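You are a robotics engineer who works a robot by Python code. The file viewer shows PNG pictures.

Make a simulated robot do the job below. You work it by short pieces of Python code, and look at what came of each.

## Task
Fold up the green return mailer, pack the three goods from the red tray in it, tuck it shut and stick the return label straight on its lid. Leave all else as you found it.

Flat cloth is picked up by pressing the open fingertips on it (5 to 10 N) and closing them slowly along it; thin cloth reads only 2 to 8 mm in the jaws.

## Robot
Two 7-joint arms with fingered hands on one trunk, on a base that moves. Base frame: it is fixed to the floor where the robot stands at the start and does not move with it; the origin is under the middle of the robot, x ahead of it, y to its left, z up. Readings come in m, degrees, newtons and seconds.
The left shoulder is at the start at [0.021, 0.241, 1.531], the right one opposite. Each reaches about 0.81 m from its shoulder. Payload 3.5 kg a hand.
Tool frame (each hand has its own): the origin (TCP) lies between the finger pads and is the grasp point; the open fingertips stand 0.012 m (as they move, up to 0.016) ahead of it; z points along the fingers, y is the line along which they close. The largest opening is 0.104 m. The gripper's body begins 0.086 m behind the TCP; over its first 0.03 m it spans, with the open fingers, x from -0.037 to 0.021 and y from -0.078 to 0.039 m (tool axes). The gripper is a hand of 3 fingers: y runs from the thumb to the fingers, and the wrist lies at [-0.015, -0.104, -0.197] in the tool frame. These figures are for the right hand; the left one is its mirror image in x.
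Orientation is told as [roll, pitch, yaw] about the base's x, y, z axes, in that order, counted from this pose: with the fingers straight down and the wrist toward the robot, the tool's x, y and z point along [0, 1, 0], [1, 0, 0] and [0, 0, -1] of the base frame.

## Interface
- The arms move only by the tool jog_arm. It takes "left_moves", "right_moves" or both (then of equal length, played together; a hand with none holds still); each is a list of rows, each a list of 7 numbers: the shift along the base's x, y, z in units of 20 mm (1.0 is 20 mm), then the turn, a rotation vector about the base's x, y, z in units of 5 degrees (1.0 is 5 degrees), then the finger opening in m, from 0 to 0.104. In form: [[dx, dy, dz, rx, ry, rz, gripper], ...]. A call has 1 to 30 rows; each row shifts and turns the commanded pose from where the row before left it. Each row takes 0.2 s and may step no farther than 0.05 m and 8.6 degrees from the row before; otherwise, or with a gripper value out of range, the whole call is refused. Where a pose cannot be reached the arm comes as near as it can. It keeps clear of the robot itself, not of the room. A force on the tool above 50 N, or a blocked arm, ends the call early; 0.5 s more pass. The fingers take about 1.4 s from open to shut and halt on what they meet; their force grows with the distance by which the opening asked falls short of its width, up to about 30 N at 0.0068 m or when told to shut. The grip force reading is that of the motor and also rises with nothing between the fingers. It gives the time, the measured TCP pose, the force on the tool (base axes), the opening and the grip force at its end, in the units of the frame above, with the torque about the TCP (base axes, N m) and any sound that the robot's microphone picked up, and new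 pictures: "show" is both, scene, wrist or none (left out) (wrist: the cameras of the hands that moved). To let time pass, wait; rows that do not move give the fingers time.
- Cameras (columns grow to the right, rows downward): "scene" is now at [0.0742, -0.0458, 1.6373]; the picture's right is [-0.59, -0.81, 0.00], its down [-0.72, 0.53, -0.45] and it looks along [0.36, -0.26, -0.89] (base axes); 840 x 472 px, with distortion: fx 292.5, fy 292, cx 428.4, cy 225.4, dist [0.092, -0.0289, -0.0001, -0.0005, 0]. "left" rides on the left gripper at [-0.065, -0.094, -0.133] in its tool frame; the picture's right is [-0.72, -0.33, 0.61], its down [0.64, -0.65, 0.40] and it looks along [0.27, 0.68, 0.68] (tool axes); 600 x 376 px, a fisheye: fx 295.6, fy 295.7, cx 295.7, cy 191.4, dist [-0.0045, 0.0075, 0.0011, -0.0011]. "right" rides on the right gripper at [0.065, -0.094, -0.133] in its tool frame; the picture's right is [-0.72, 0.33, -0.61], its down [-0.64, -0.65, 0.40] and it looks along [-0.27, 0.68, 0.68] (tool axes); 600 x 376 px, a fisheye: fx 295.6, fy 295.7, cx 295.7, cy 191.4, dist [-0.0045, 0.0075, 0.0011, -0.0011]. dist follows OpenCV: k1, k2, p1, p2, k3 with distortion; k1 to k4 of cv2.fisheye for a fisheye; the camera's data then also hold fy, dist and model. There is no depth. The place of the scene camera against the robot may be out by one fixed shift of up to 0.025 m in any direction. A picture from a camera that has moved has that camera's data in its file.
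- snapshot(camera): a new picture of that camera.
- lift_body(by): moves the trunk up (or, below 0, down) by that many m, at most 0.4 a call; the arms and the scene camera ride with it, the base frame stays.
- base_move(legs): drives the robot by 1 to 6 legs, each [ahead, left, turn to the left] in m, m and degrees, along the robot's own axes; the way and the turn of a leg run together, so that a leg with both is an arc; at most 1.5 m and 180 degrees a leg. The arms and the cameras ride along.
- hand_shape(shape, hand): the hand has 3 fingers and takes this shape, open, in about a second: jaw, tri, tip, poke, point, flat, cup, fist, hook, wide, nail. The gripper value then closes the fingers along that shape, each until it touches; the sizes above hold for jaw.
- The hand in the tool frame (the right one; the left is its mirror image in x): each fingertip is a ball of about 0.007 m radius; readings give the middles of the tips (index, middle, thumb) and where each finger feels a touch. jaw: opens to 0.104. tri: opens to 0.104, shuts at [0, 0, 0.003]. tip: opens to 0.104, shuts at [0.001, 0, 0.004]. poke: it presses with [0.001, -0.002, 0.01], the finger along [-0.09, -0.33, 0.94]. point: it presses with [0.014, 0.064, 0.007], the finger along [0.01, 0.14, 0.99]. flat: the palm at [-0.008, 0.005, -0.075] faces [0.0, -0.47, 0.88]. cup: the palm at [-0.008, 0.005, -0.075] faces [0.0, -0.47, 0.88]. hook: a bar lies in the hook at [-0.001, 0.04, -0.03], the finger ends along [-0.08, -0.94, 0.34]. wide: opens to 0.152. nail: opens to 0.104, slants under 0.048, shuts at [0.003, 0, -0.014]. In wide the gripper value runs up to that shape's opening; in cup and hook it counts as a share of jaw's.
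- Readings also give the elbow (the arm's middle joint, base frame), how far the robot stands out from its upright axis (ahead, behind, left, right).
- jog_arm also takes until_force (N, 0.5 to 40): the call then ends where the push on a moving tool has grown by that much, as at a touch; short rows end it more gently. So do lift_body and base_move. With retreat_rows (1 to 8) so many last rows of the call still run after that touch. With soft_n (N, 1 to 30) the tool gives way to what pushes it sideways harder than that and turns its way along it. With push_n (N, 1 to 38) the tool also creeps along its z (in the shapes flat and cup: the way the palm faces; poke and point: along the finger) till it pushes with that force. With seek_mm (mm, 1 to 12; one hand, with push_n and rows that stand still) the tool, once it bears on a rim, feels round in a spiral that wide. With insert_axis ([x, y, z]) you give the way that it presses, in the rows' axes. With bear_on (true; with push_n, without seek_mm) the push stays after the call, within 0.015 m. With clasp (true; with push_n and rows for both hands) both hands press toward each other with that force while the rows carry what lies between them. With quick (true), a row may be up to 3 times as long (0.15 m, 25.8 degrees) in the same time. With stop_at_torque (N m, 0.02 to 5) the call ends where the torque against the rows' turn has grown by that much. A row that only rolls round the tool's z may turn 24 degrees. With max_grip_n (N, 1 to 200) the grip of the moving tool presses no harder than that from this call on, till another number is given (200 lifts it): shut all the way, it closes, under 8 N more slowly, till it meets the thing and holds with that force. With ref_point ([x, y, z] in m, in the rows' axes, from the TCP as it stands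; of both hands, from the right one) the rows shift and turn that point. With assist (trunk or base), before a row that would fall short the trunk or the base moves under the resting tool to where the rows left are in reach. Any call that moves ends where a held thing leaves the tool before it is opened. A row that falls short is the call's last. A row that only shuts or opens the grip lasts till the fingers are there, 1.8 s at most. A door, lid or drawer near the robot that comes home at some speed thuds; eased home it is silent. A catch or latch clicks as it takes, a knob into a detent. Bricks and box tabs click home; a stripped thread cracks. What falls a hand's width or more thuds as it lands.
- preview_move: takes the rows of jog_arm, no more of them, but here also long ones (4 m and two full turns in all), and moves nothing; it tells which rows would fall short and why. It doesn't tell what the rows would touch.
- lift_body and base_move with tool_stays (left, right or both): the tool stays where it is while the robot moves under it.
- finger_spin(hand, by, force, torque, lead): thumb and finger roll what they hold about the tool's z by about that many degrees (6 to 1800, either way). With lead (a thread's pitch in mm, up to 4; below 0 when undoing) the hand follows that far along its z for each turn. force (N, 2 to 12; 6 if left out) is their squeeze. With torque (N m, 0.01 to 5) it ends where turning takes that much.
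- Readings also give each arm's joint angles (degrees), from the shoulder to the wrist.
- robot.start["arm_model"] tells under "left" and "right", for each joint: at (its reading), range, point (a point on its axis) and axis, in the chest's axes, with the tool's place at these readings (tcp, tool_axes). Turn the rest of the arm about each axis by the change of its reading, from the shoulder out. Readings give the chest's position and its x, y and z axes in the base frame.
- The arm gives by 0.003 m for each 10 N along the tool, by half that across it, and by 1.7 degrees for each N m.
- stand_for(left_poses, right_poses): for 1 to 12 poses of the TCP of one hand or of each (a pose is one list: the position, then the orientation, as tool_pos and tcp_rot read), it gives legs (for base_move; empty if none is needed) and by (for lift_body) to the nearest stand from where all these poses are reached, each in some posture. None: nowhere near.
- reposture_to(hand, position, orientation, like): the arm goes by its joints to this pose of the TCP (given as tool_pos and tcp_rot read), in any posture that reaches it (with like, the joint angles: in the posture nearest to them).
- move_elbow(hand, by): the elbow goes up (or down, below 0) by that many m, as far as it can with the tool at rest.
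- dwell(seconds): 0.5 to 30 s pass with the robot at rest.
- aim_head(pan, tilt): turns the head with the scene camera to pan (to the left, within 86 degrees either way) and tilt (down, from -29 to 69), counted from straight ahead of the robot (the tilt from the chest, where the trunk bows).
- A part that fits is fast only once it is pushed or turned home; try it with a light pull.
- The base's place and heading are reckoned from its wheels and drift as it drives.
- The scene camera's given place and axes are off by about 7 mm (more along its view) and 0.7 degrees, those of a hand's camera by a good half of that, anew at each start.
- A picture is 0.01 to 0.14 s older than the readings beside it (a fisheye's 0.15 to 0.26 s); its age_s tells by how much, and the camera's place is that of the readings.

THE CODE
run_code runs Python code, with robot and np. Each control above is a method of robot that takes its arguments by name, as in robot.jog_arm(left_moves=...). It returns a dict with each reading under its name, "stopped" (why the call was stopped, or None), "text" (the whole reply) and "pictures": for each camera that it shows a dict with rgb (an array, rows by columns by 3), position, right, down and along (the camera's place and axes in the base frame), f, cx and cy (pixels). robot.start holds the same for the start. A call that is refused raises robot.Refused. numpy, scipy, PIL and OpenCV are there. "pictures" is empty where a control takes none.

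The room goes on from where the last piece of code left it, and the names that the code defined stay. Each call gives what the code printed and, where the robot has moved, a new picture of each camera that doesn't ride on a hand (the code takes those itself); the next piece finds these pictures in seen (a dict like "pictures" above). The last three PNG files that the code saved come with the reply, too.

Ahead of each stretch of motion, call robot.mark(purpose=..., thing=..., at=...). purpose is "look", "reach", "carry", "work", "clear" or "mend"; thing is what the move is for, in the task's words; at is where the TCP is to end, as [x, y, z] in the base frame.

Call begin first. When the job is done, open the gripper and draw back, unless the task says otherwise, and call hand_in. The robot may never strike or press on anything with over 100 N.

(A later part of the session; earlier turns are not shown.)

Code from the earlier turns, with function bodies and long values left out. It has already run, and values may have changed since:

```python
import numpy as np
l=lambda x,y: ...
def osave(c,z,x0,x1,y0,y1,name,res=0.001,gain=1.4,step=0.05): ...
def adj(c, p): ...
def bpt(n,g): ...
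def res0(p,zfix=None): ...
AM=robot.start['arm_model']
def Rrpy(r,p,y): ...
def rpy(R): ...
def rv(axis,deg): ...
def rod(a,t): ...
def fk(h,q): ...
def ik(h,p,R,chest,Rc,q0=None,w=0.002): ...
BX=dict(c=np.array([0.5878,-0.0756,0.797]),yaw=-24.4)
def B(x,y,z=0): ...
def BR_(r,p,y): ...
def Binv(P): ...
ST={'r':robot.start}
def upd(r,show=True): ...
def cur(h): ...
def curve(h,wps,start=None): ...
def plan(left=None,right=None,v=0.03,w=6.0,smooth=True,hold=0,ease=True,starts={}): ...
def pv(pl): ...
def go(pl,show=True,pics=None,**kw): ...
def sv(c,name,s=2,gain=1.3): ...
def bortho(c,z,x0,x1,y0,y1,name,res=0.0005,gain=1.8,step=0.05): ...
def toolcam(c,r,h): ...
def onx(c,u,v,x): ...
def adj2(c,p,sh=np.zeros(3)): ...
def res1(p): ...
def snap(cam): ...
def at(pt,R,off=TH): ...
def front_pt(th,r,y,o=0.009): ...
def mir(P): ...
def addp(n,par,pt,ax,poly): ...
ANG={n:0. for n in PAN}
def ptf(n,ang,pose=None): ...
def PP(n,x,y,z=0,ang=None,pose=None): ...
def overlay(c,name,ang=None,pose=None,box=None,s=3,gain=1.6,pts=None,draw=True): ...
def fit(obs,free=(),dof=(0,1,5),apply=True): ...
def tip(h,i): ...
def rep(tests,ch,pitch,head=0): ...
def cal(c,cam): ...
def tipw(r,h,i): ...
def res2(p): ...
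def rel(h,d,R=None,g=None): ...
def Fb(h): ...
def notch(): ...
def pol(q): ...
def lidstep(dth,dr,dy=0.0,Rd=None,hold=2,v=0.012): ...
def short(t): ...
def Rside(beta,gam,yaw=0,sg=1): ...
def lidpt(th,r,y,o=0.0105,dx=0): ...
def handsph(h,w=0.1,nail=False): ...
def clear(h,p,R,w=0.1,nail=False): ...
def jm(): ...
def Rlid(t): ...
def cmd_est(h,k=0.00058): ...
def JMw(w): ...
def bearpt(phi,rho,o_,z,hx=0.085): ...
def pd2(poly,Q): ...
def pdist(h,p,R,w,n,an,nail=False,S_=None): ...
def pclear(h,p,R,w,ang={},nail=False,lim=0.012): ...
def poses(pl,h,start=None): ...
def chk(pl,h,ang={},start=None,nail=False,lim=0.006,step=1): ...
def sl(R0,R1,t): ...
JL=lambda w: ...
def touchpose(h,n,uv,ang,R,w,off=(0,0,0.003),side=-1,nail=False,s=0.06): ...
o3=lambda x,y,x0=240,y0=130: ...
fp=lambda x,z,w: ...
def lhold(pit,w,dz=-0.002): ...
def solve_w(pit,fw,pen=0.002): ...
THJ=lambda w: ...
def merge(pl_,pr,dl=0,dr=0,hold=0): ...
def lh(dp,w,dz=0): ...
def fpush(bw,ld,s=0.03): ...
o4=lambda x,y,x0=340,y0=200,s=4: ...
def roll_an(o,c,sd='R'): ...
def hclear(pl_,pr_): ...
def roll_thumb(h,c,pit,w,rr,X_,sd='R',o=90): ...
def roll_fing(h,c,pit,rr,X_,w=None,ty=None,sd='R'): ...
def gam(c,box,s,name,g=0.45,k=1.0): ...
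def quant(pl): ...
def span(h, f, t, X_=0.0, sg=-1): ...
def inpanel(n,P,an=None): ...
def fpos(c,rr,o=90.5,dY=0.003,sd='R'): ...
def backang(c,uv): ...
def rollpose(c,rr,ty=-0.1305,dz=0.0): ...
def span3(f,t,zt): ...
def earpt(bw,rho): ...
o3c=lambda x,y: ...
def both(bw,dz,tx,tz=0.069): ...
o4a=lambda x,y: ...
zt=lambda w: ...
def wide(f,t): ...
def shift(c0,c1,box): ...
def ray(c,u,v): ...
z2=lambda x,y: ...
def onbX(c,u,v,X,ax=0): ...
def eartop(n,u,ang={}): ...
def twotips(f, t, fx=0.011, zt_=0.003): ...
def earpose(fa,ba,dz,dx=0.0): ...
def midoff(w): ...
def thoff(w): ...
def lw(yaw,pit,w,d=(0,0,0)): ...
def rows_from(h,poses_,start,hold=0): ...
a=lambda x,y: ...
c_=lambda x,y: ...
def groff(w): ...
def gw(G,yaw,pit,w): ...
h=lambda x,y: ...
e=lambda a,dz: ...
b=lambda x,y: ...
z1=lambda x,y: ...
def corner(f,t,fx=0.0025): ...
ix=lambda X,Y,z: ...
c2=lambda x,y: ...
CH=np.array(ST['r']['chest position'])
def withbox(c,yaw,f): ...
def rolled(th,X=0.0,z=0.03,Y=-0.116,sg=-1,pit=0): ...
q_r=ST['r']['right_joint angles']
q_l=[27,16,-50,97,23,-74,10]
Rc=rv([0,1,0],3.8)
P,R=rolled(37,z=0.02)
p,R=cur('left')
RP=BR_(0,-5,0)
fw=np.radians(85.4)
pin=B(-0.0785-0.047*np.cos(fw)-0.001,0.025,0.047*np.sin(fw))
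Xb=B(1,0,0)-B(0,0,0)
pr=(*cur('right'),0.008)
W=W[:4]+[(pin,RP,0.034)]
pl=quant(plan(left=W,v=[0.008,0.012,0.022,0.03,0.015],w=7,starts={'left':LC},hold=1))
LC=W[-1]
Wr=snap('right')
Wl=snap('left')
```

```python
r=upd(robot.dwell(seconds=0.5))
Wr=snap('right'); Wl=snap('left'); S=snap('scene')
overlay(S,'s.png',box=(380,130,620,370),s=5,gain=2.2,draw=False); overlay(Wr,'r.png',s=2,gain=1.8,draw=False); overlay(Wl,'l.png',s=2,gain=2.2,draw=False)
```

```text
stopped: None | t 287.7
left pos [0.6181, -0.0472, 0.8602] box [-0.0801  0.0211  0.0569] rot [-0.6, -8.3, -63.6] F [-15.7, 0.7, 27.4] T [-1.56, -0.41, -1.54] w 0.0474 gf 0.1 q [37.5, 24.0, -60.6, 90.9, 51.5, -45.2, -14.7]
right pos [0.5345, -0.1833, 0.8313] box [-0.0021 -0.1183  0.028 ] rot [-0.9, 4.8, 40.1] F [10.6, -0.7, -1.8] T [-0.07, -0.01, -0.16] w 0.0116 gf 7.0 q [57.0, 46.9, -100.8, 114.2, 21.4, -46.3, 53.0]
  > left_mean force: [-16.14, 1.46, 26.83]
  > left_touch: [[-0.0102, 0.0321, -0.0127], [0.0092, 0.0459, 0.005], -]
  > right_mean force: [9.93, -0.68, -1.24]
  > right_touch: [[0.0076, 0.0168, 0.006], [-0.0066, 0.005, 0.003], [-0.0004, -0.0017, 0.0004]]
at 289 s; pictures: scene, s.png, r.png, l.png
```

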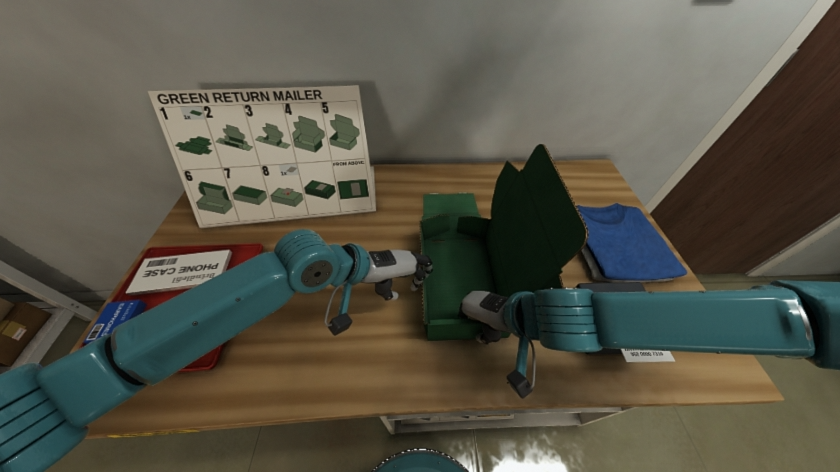

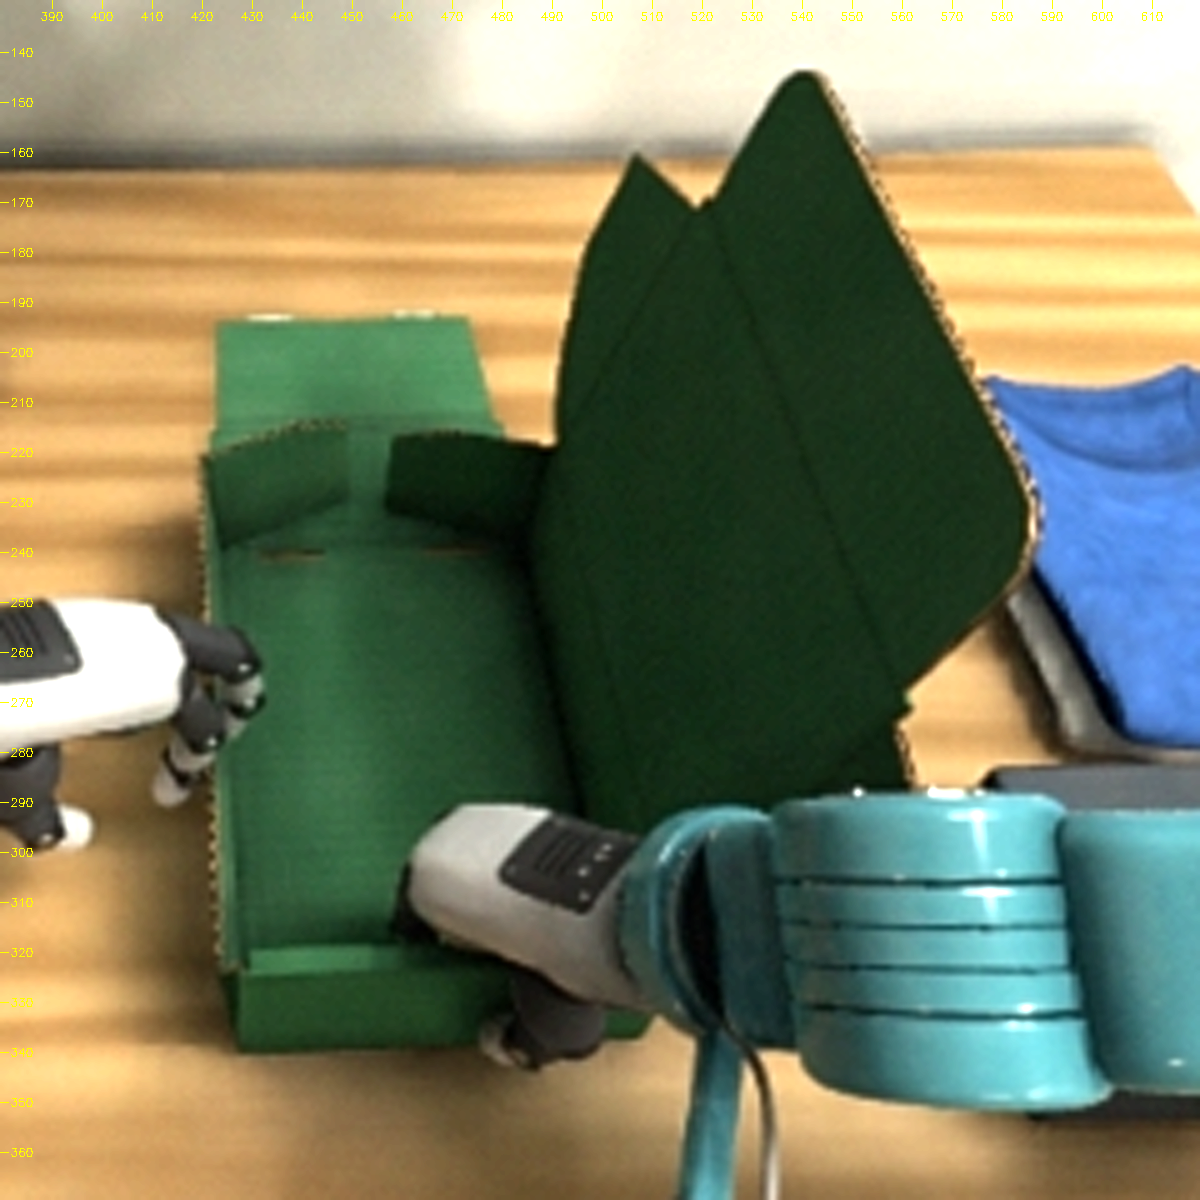

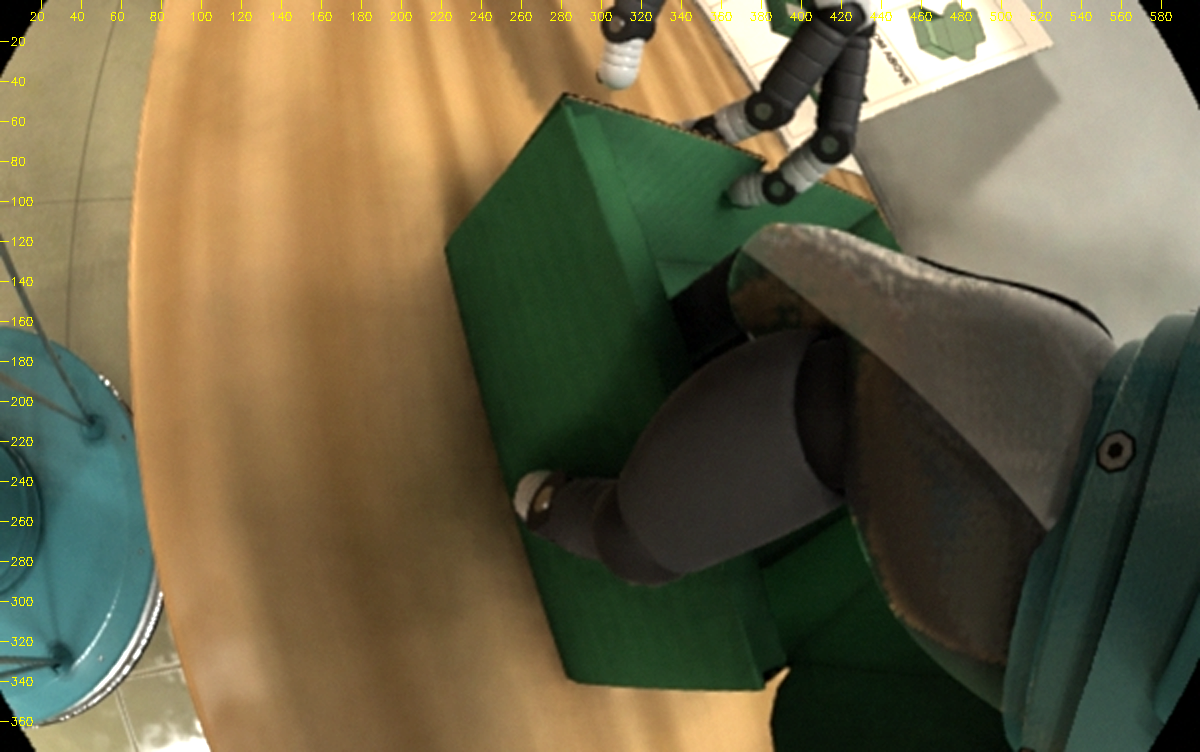

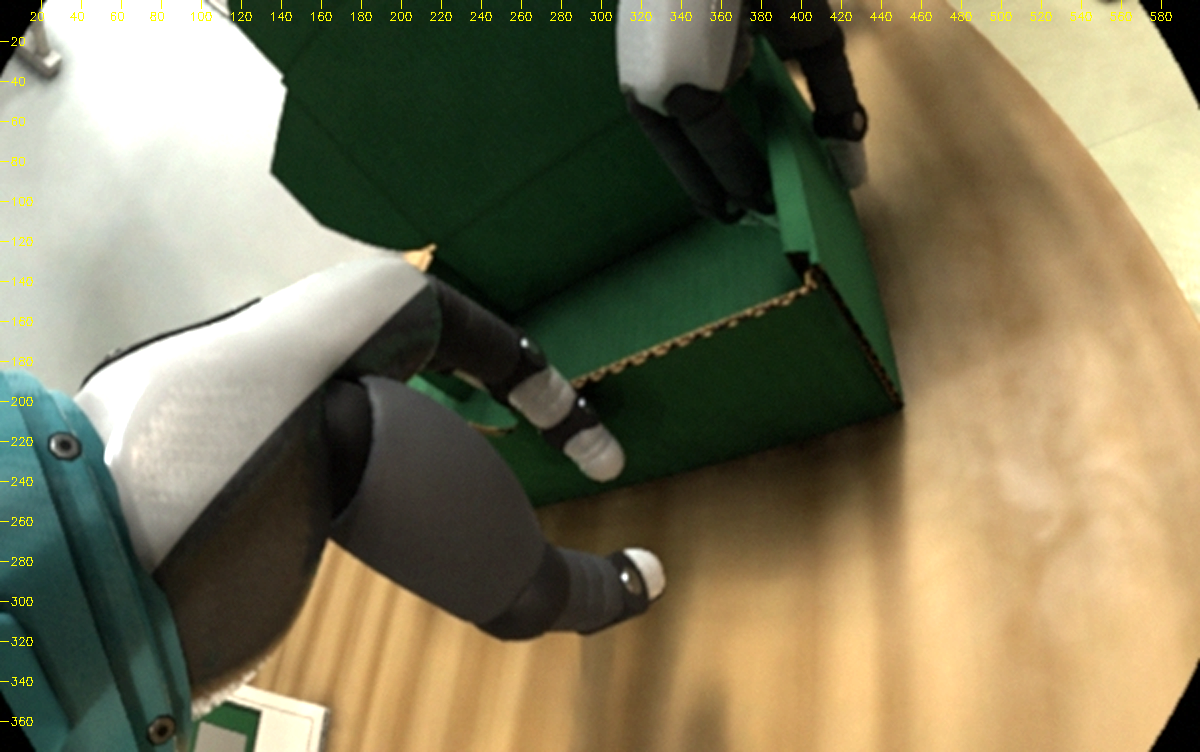

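```python
c3=lambda x,y:(x/5+380-.5,y/5+130-.5)
BX.update(c=np.array([0.65,-0.165,0.8033]),yaw=-90.); ANG.update(back=86,lid=8,front=86)
fit([(Wr,('outR',-0.079,-0.1215),*h(447,248)),(Wr,('outR',0.079,-0.1215),*h(570,677)),(Wr,'obR',*h(764,686)),(Wr,'ofR',*h(571,106)),(Wr,'fwR',*h(570,97)),(S,'ibL',*c3(468,317)),(S,'ifL',*c3(217,321)),(S,'sfL',*c3(292,556)),(S,'sbL',*c3(455,553)),(S,'ftL',*c3(636,154)),(S,('outR',-0.079,-0.1215),*c3(240,1048)),(S,'fwL',*c3(206,457)),(S,'bwL',*c3(553,447)),(S,'ef0L',*c3(349,499)),(S,'eb0L',*c3(388,512)),(Wl,'FR',*h(899,406)),(Wl,'fwR',*h(811,285)),(Wl,'ftL',*h(272,173)) if False else (Wl,'ftR',*h(560,-200))][:-1],free=['beL','feL','front','back','lid','outR'])
print([np.round(Binv(tip('left',i)),4) for i in range(3)],[np.round(Binv(tip('right',i)),4) for i in range(3)],Binv(cur('left')[0]),Binv(LC[0]),Binv(cur('right')[0]))
overlay(Wl,'l.png',s=2,gain=2.2); gam(Wl,(340,80,440,170),11,'l2.png',0.5,2.0)
```

```text
pose [ 0.0031  0.0061  0.      0.      0.     -1.2323] {'beL': np.float64(71.9), 'feL': np.float64(69.4), 'front': np.float64(85.5), 'back': np.float64(91.5), 'lid': np.float64(-13.4), 'outR': np.float64(90.9)}
res [[-0.2, -0.9], [0.5, 1.5], [0.1, -0.1], [-0.4, 1.4], [-2.1, 0.8], [0.3, 0.9], [0.4, 1.3], [0.0, 0.3], [0.3, -0.1], [-0.0, 0.0], [-0.8, 0.3], [-0.5, -0.7], [-0.0, -0.6], [-0.2, 0.1], [-0.0, -0.0], [0.4, 1.7], [-1.4, 0.2]]
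{'c': array([ 0.6561, -0.1681,  0.8033]), 'yaw': np.float64(-91.23231685769396)}
[array([-0.1027, -0.0379,  0.0564]), array([-0.0804, -0.0109,  0.0587]), array([-0.1419, -0.0519,  0.0502])] [array([ 0.0014, -0.1095,  0.0216]), array([ 0.02  , -0.1077,  0.025 ]), array([ 0.0188, -0.1294,  0.0271])] [-0.1201 -0.0406  0.0569] [-0.1248 -0.0388  0.0468] [ 0.0178 -0.1213  0.028 ]
at 289 s; pictures: l.png, l2.png
```

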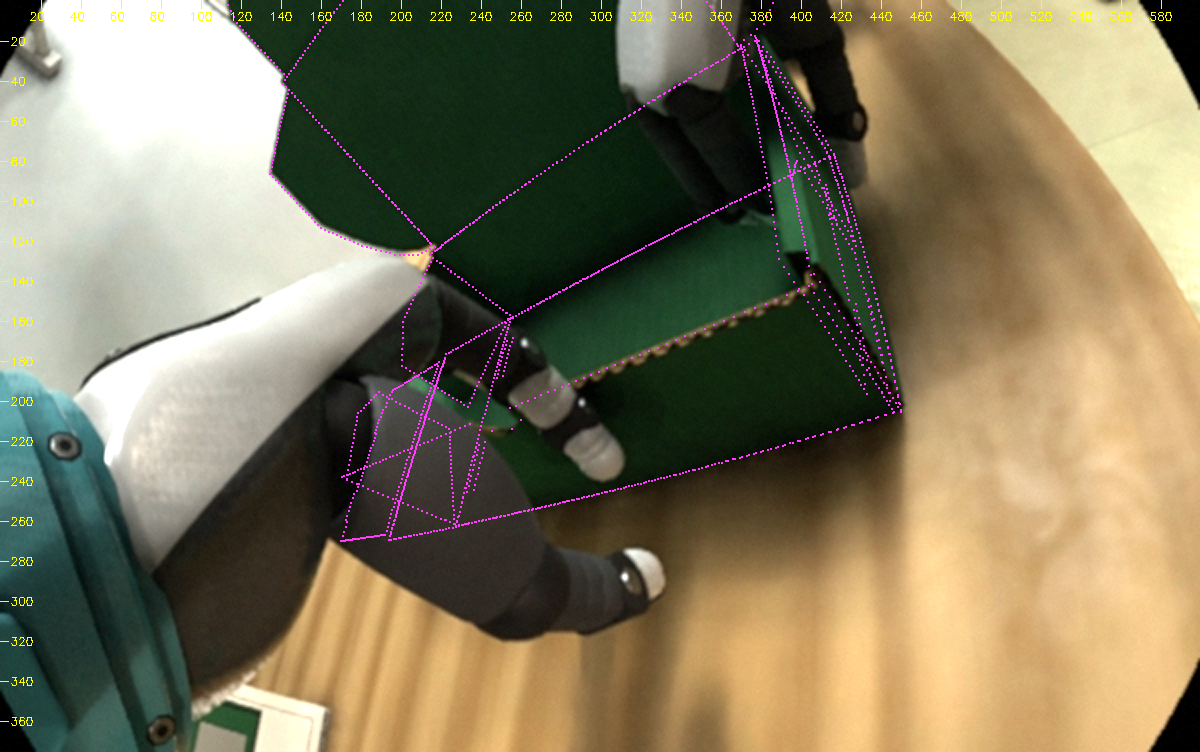

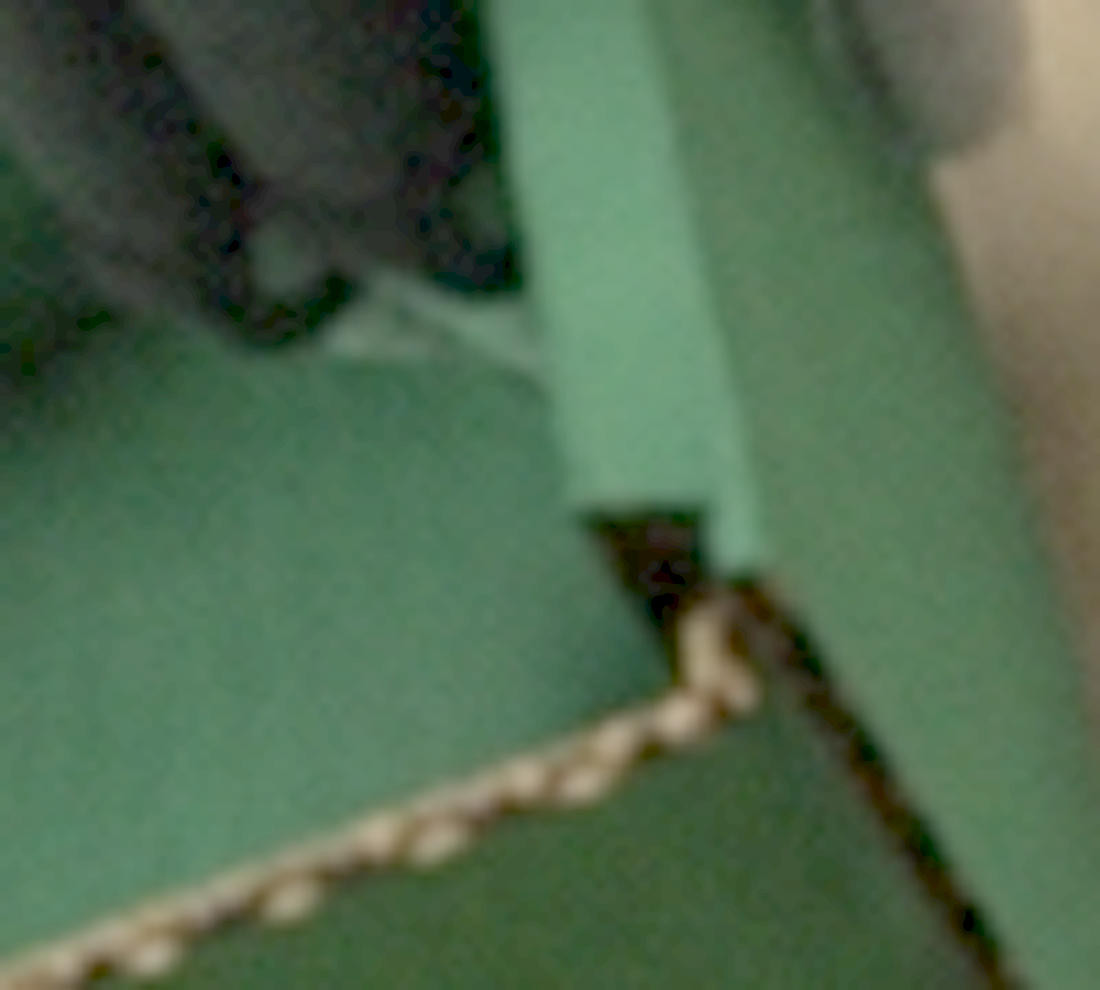

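```python
Xb=B(1,0,0)-B(0,0,0); Yb=B(0,1,0)-B(0,0,0)
p,R=cur('left'); Cc=p+R@np.array(ST['r']['left_touch'][0]); print(Binv(Cc), Binv(p+R@np.array(ST['r']['left_touch'][1])))
def rollout(ph,th,dz):
    Q=rv(Xb,ph)@rv(Yb,th); return (Cc+Q@(p-Cc)+[0,0,dz],Q@R,0.04)
W=[rollout(5,2,-0.007),rollout(20,8,-0.006),rollout(35,15,-0.006)]
pl=quant(plan(left=W,v=0.008,w=5,starts={'left':LC},hold=1)); pv(pl)
pr=(*cur('right'),0.008); print([hclear(q,pr) for q in poses(pl,'left',LC)])
for q in W: print(np.round(Binv(q[0]),3),np.round(Binv(q[0]+q[1]@np.array([0.011,0.027,0.003])),4),np.round(Binv(q[0]+q[1]@THJ(0.04)),4),clear('left',*q))
```

```text
[-0.0889 -0.0357  0.0742] [-0.0834 -0.0111  0.0585]
10 rows: every row is in reach
left fingertips at the last pose, as now bent (base frame): [[0.629, -0.057, 0.854], [0.653, -0.079, 0.866], [0.615, -0.017, 0.849]]
[0.086, 0.08, 0.077, 0.074, 0.071, 0.066, 0.062, 0.057, 0.055, 0.055]
[-0.121 -0.039  0.051] [-0.1017 -0.017   0.0527] [-0.1443 -0.051   0.0445] {'table': 0.039}
[-0.122 -0.036  0.054] [-0.1033 -0.0143  0.0604] [-0.1462 -0.0466  0.0479] {}
[-0.123 -0.035  0.058] [-0.1049 -0.0141  0.0677] [-0.1476 -0.045   0.0515] {}
at 291 s; pictures: scene
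```

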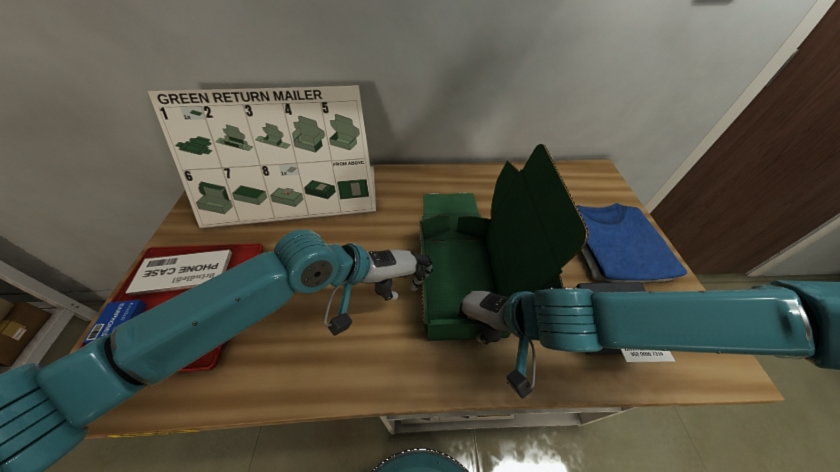

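```python
robot.mark(purpose='mend',thing='front wall of the green mailer',at=list(map(float,W[-1][0])))
r=go(pl); LC=W[-1]
print(Fb('left'),Fb('right'),[np.round(Binv(tip('left',i)),4) for i in range(3)],[np.round(Binv(tip('right',i)),4) for i in range(3)],r['left_fingertips'])
Wr=snap('right'); Wl=snap('left'); S=snap('scene')
overlay(Wr,'r.png',s=2,gain=1.8); overlay(Wl,'l.png',s=2,gain=2.2); overlay(S,'s.png',box=(340,130,620,390),s=4,gain=2.2)
```

```text
stopped: None | t 294.1
left pos [0.6191, -0.043, 0.8598] box [-0.1243 -0.0397  0.0565] rot [35.6, -12.1, -67.8] F [-9.5, 4.0, 6.5] T [-1.12, 0.55, -1.87] w 0.0581 gf 0.1 q [19.2, 20.9, -57.9, 101.9, -7.7, -39.4, -3.7]
right pos [0.5361, -0.1839, 0.8332] box [ 0.0184 -0.1197  0.0299] rot [-0.8, 4.7, 40.1] F [9.2, -3.9, -0.7] T [-0.03, -0.06, -0.2] w 0.0104 gf 7.3 q [57.2, 47.2, -100.8, 114.6, 21.4, -46.3, 52.9]
  > left_touch: [[-0.0076, 0.0429, -0.0253], [0.0057, 0.051, 0.0044], -]
  > right_touch: [[0.0072, 0.0151, 0.0038], -, [0.0008, -0.0019, 0.0014]]
  > left joints allow a turn about the tool's z of: [180.0, -30.0]
[-3.7948 -9.5838  6.5   ] [ 3.7012  9.2817 -0.7   ] [array([-0.0998, -0.0284,  0.0579]), array([-0.078 , -0.0121,  0.065 ]), array([-0.15  , -0.049 ,  0.0485])] [array([ 0.0032, -0.1109,  0.024 ]), array([ 0.0206, -0.1056,  0.028 ]), array([ 0.0196, -0.1283,  0.0282])] [[-0.002, 0.0267, 0.0038], [0.0039, 0.054, 0.0064], [0.0002, -0.0283, 0.0027]]
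at 295 s; pictures: scene, r.png, l.png, s.png
```

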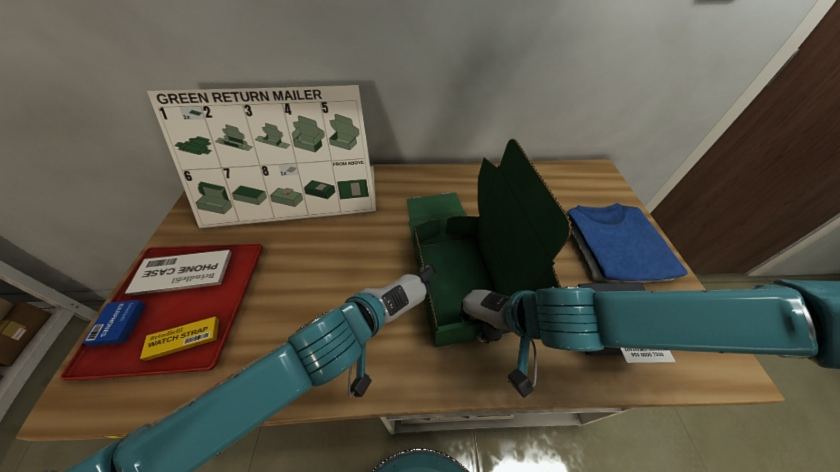

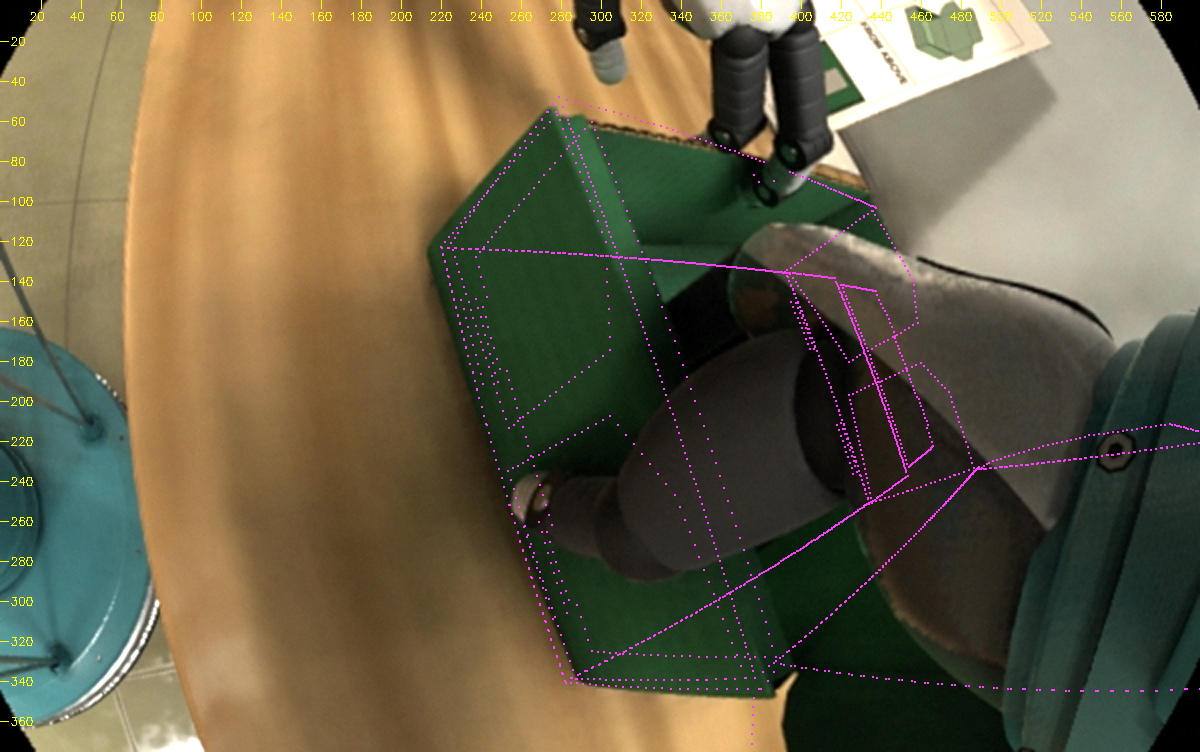

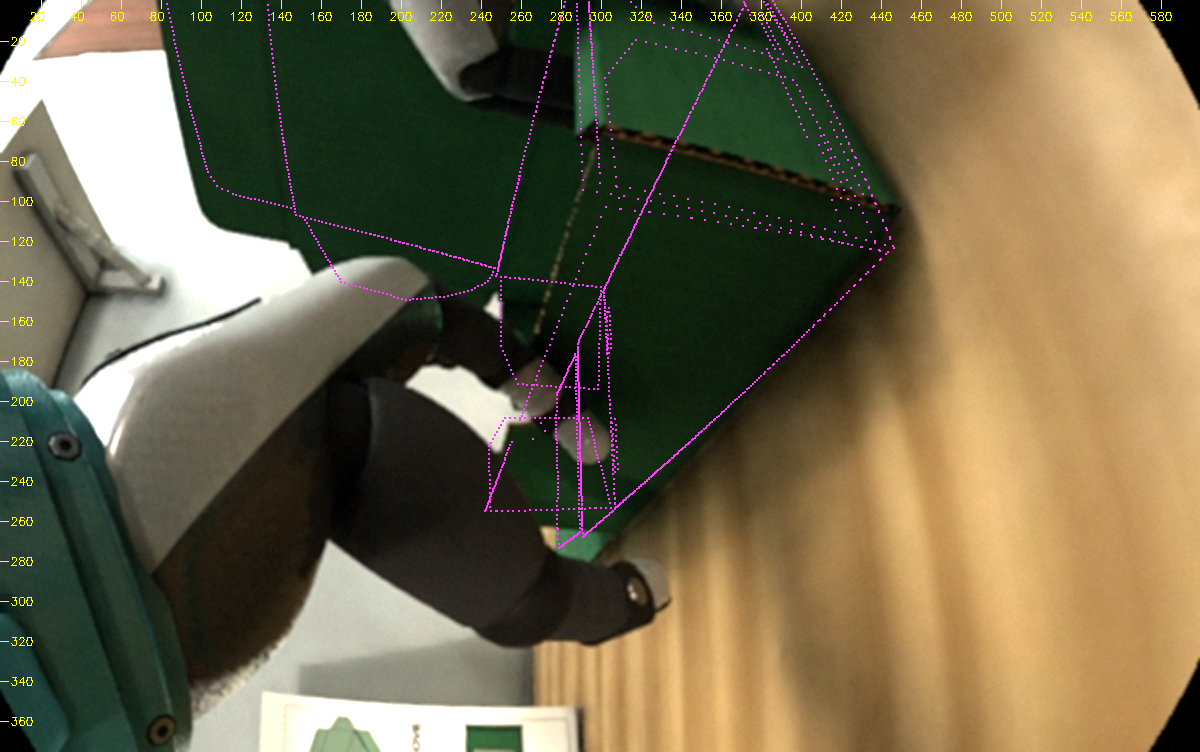

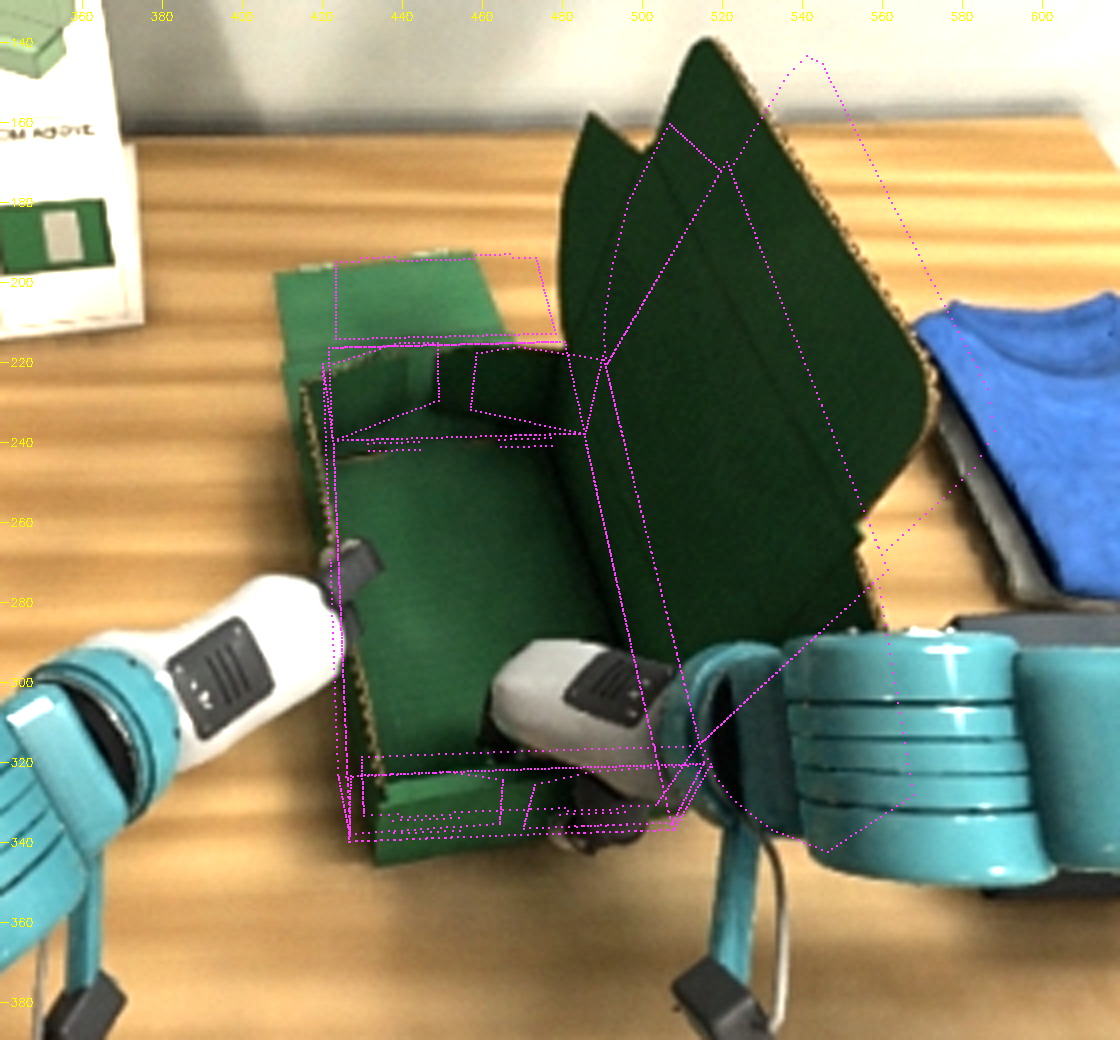

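```python
r=upd(robot.dwell(seconds=0.5))
p,R=cur('left'); Cc=p+R@np.array(ST['r']['left_touch'][0]); print(Binv(Cc),[np.round(Binv(tip('left',i)),4) for i in range(3)],Binv(LC[0]),rpy(LC[1]))
Xn=rv([0,0,1],7)@Xb; Yn=rv([0,0,1],7)@Yb
def ro(ph,th,dz):
    Q=rv(Xn,ph)@rv(Yn,th); return (Cc+Q@(LC[0]-Cc)+[0,0,dz]-0.003*Yn,Q@LC[1],0.04)
W=[ro(8,3,-0.002),ro(17,6,-0.002)]
pl=quant(plan(left=W,v=0.008,w=4,starts={'left':LC},hold=1)); pv(pl)
pr=(*cur('right'),0.008); print([hclear(q,pr) for q in poses(pl,'left',LC)],[clear('left',*q) for q in W])
```

```text
stopped: None | t 298.0
left pos [0.6176, -0.0451, 0.8593] box [-0.1222 -0.0412  0.056 ] rot [36.8, -11.9, -68.9] F [-13.4, 3.7, 6.7] T [-0.64, 0.03, -2.22] w 0.0554 gf 0.0 q [19.1, 21.1, -58.3, 102.0, -8.6, -38.8, -4.1]
right pos [0.5365, -0.1851, 0.8328] box [ 0.0196 -0.1192  0.0295] rot [-1.0, 4.7, 39.9] F [12.2, -5.1, 0.4] T [-0.05, -0.08, -0.19] w 0.0102 gf 6.9 q [57.3, 47.2, -100.7, 114.4, 21.4, -46.3, 52.9]
  > left_mean force: [-14.0, 3.44, 6.58]
  > left_touch: [[-0.0102, 0.0415, -0.0209], [0.0186, 0.052, 0.0118], -]
  > right_mean force: [11.96, -5.03, -0.19]
  > right_touch: [[0.006, 0.0131, 0.0056], [-0.008, 0.004, 0.0021], [0.0011, -0.0013, 0.0007]]
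[-0.0788 -0.0457  0.075 ] [array([-0.0968, -0.0338,  0.055 ]), array([-0.0835, -0.0091,  0.0709]), array([-0.1481, -0.0499,  0.0482])] [-0.1235 -0.0348  0.0583] [ 37.5654 -11.0458 -65.5013]
7 rows: every row is in reach
left fingertips at the last pose, as now bent (base frame): [[0.634, -0.063, 0.862], [0.653, -0.078, 0.882], [0.615, -0.012, 0.858]]
[0.054, 0.052, 0.049, 0.047, 0.046, 0.045, 0.045] [{}, {}]
at 298 s; pictures: scene
```

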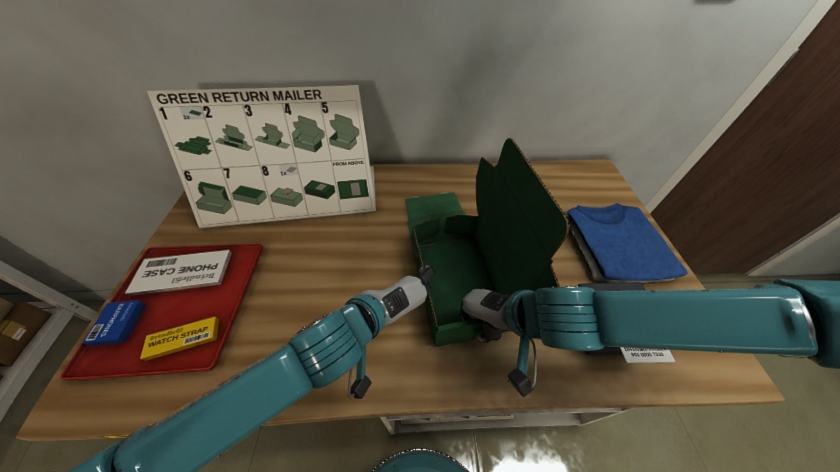

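```python
print(r['left_fingertips'])
Wr=snap('right'); Wl=snap('left'); S=snap('scene')
gam(Wr,(260,0,460,140),6,'r1.png',0.6,1.5); gam(Wl,(200,100,360,260),6,'l2.png',0.45,2.2); gam(S,(390,230,480,330),10,'s.png',0.5,1.5)
```

```text
[[-0.0061, 0.0255, 0.0034], [0.0148, 0.05, 0.0052], [0.0002, -0.0283, 0.0027]]
at 301 s; pictures: r1.png, l2.png, s.png
```

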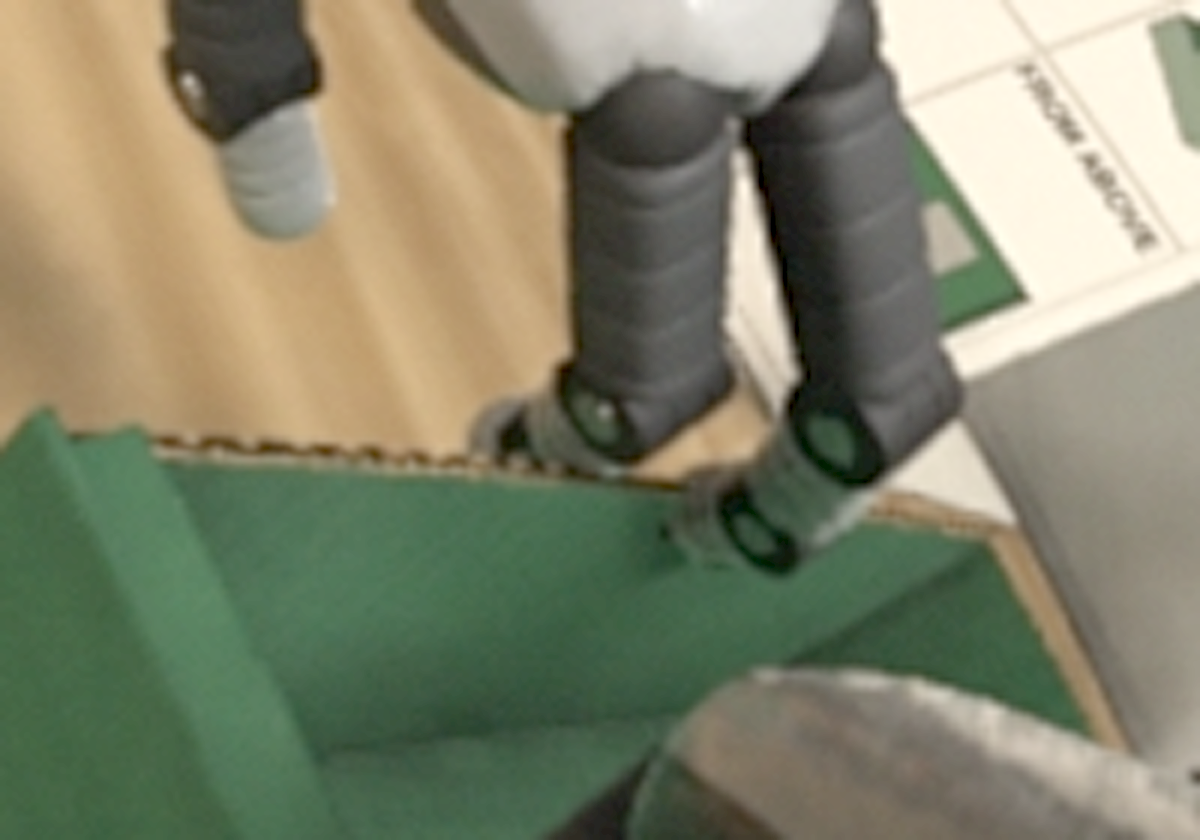

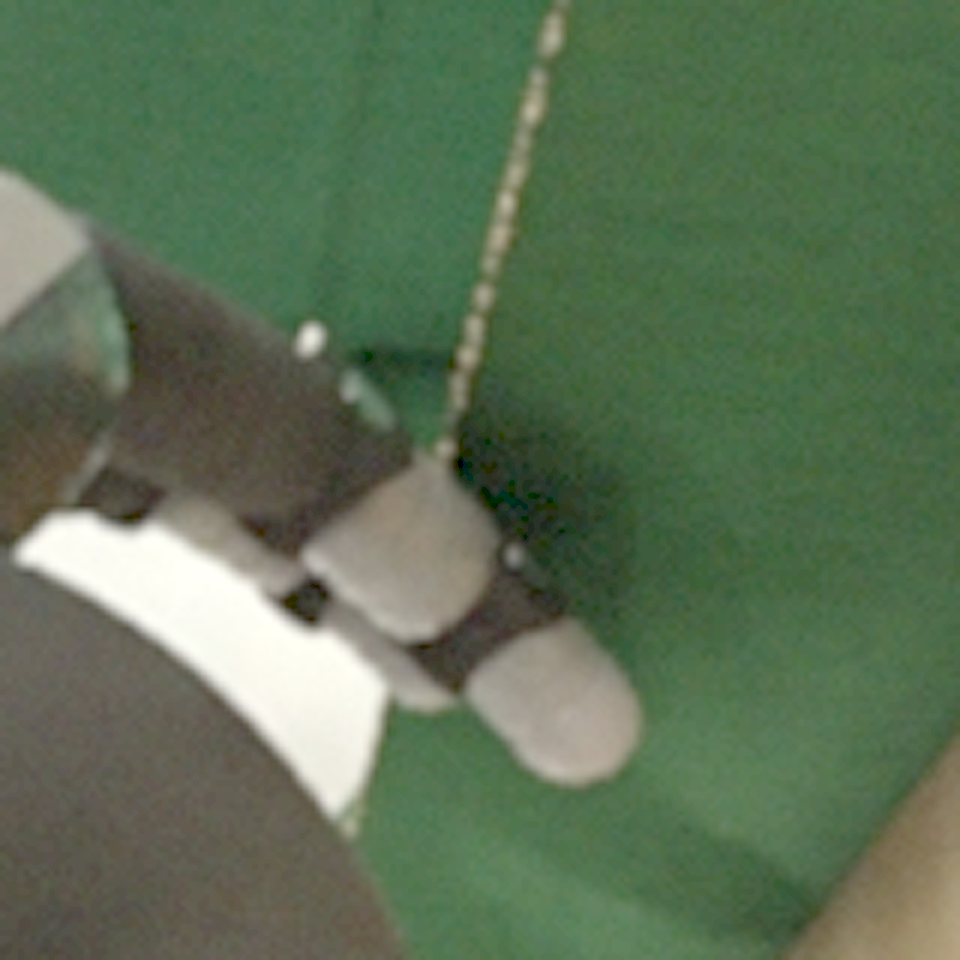

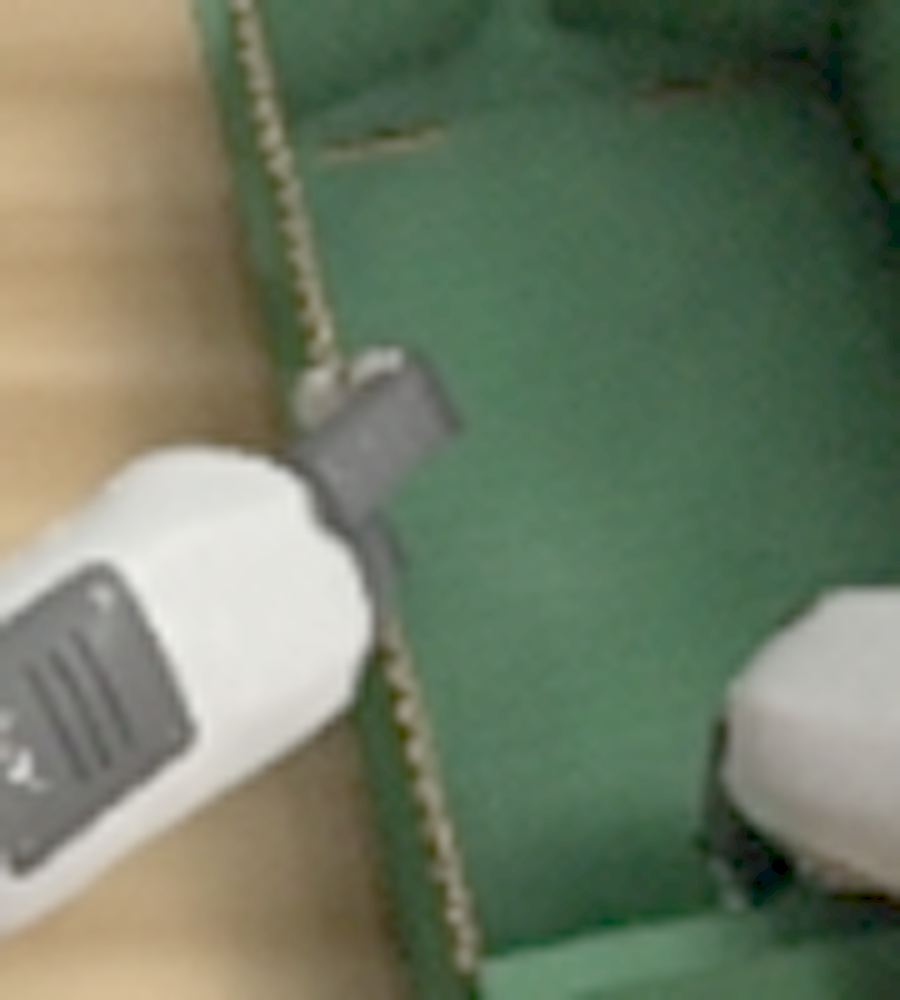

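```python
W=[(LC[0]-0.008*Yn+[0,0,0.002],LC[1],0.04),(LC[0]-0.012*Yn+[0,0,0.010],LC[1],0.04),(LC[0]-0.013*Yn-0.004*Xn+[0,0,0.022],LC[1],0.04)]
pl=plan(left=W,v=0.005,w=4,starts={'left':LC},hold=1)
robot.mark(purpose='mend',thing='front wall of the green mailer',at=list(map(float,W[-1][0])))
r=go(pl); LC=W[-1]
print(Fb('left'),Fb('right'),[np.round(Binv(tip('left',i)),4) for i in range(3)],[np.round(Binv(tip('right',i)),4) for i in range(3)],r['left_fingertips'])
Wr=snap('right'); Wl=snap('left'); S=snap('scene')
overlay(Wr,'r.png',s=2,gain=1.8,draw=False); overlay(Wl,'l.png',s=2,gain=2.2,draw=False); overlay(S,'s.png',box=(340,130,620,390),s=4,gain=2.2,draw=False)
```

```text
stopped: None | t 303.6
left pos [0.6055, -0.0405, 0.8765] box [-0.1265 -0.0534  0.0732] rot [37.0, -11.0, -67.8] F [-10.7, 0.9, -2.5] T [-0.21, 0.02, -1.68] w 0.0515 gf 0.0 q [17.7, 21.8, -57.8, 107.7, -9.1, -44.4, -4.8]
right pos [0.5367, -0.1819, 0.8363] box [ 0.0163 -0.1191  0.033 ] rot [-0.6, 4.2, 40.2] F [8.5, -1.3, 6.0] T [0.04, -0.05, -0.07] w 0.0106 gf 6.4 q [57.6, 47.3, -100.7, 115.0, 21.7, -46.2, 52.8]
  > left_touch: [[-0.0098, 0.0422, -0.0164], [0.016, 0.0451, 0.0126], -]
  > right_touch: [[0.0062, 0.0105, 0.0043], [-0.0093, 0.0033, 0.0023], [0.0012, -0.0017, 0.0011]]
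  > left joints allow a turn about the tool's z of: [190.0, -30.0]
[ -0.6697 -10.7169  -2.5   ] [1.1169 8.526  6.    ] [array([-0.1013, -0.0455,  0.0718]), array([-0.0914, -0.0241,  0.0847]), array([-0.1523, -0.0626,  0.0658])] [array([ 0.0039, -0.1122,  0.028 ]), array([ 0.0185, -0.1051,  0.0311]), array([ 0.0185, -0.1274,  0.0323])] [[-0.0061, 0.0255, 0.0034], [0.0121, 0.0452, 0.0054], [0.0002, -0.0283, 0.0027]]
at 305 s; pictures: scene, r.png, l.png, s.png
```

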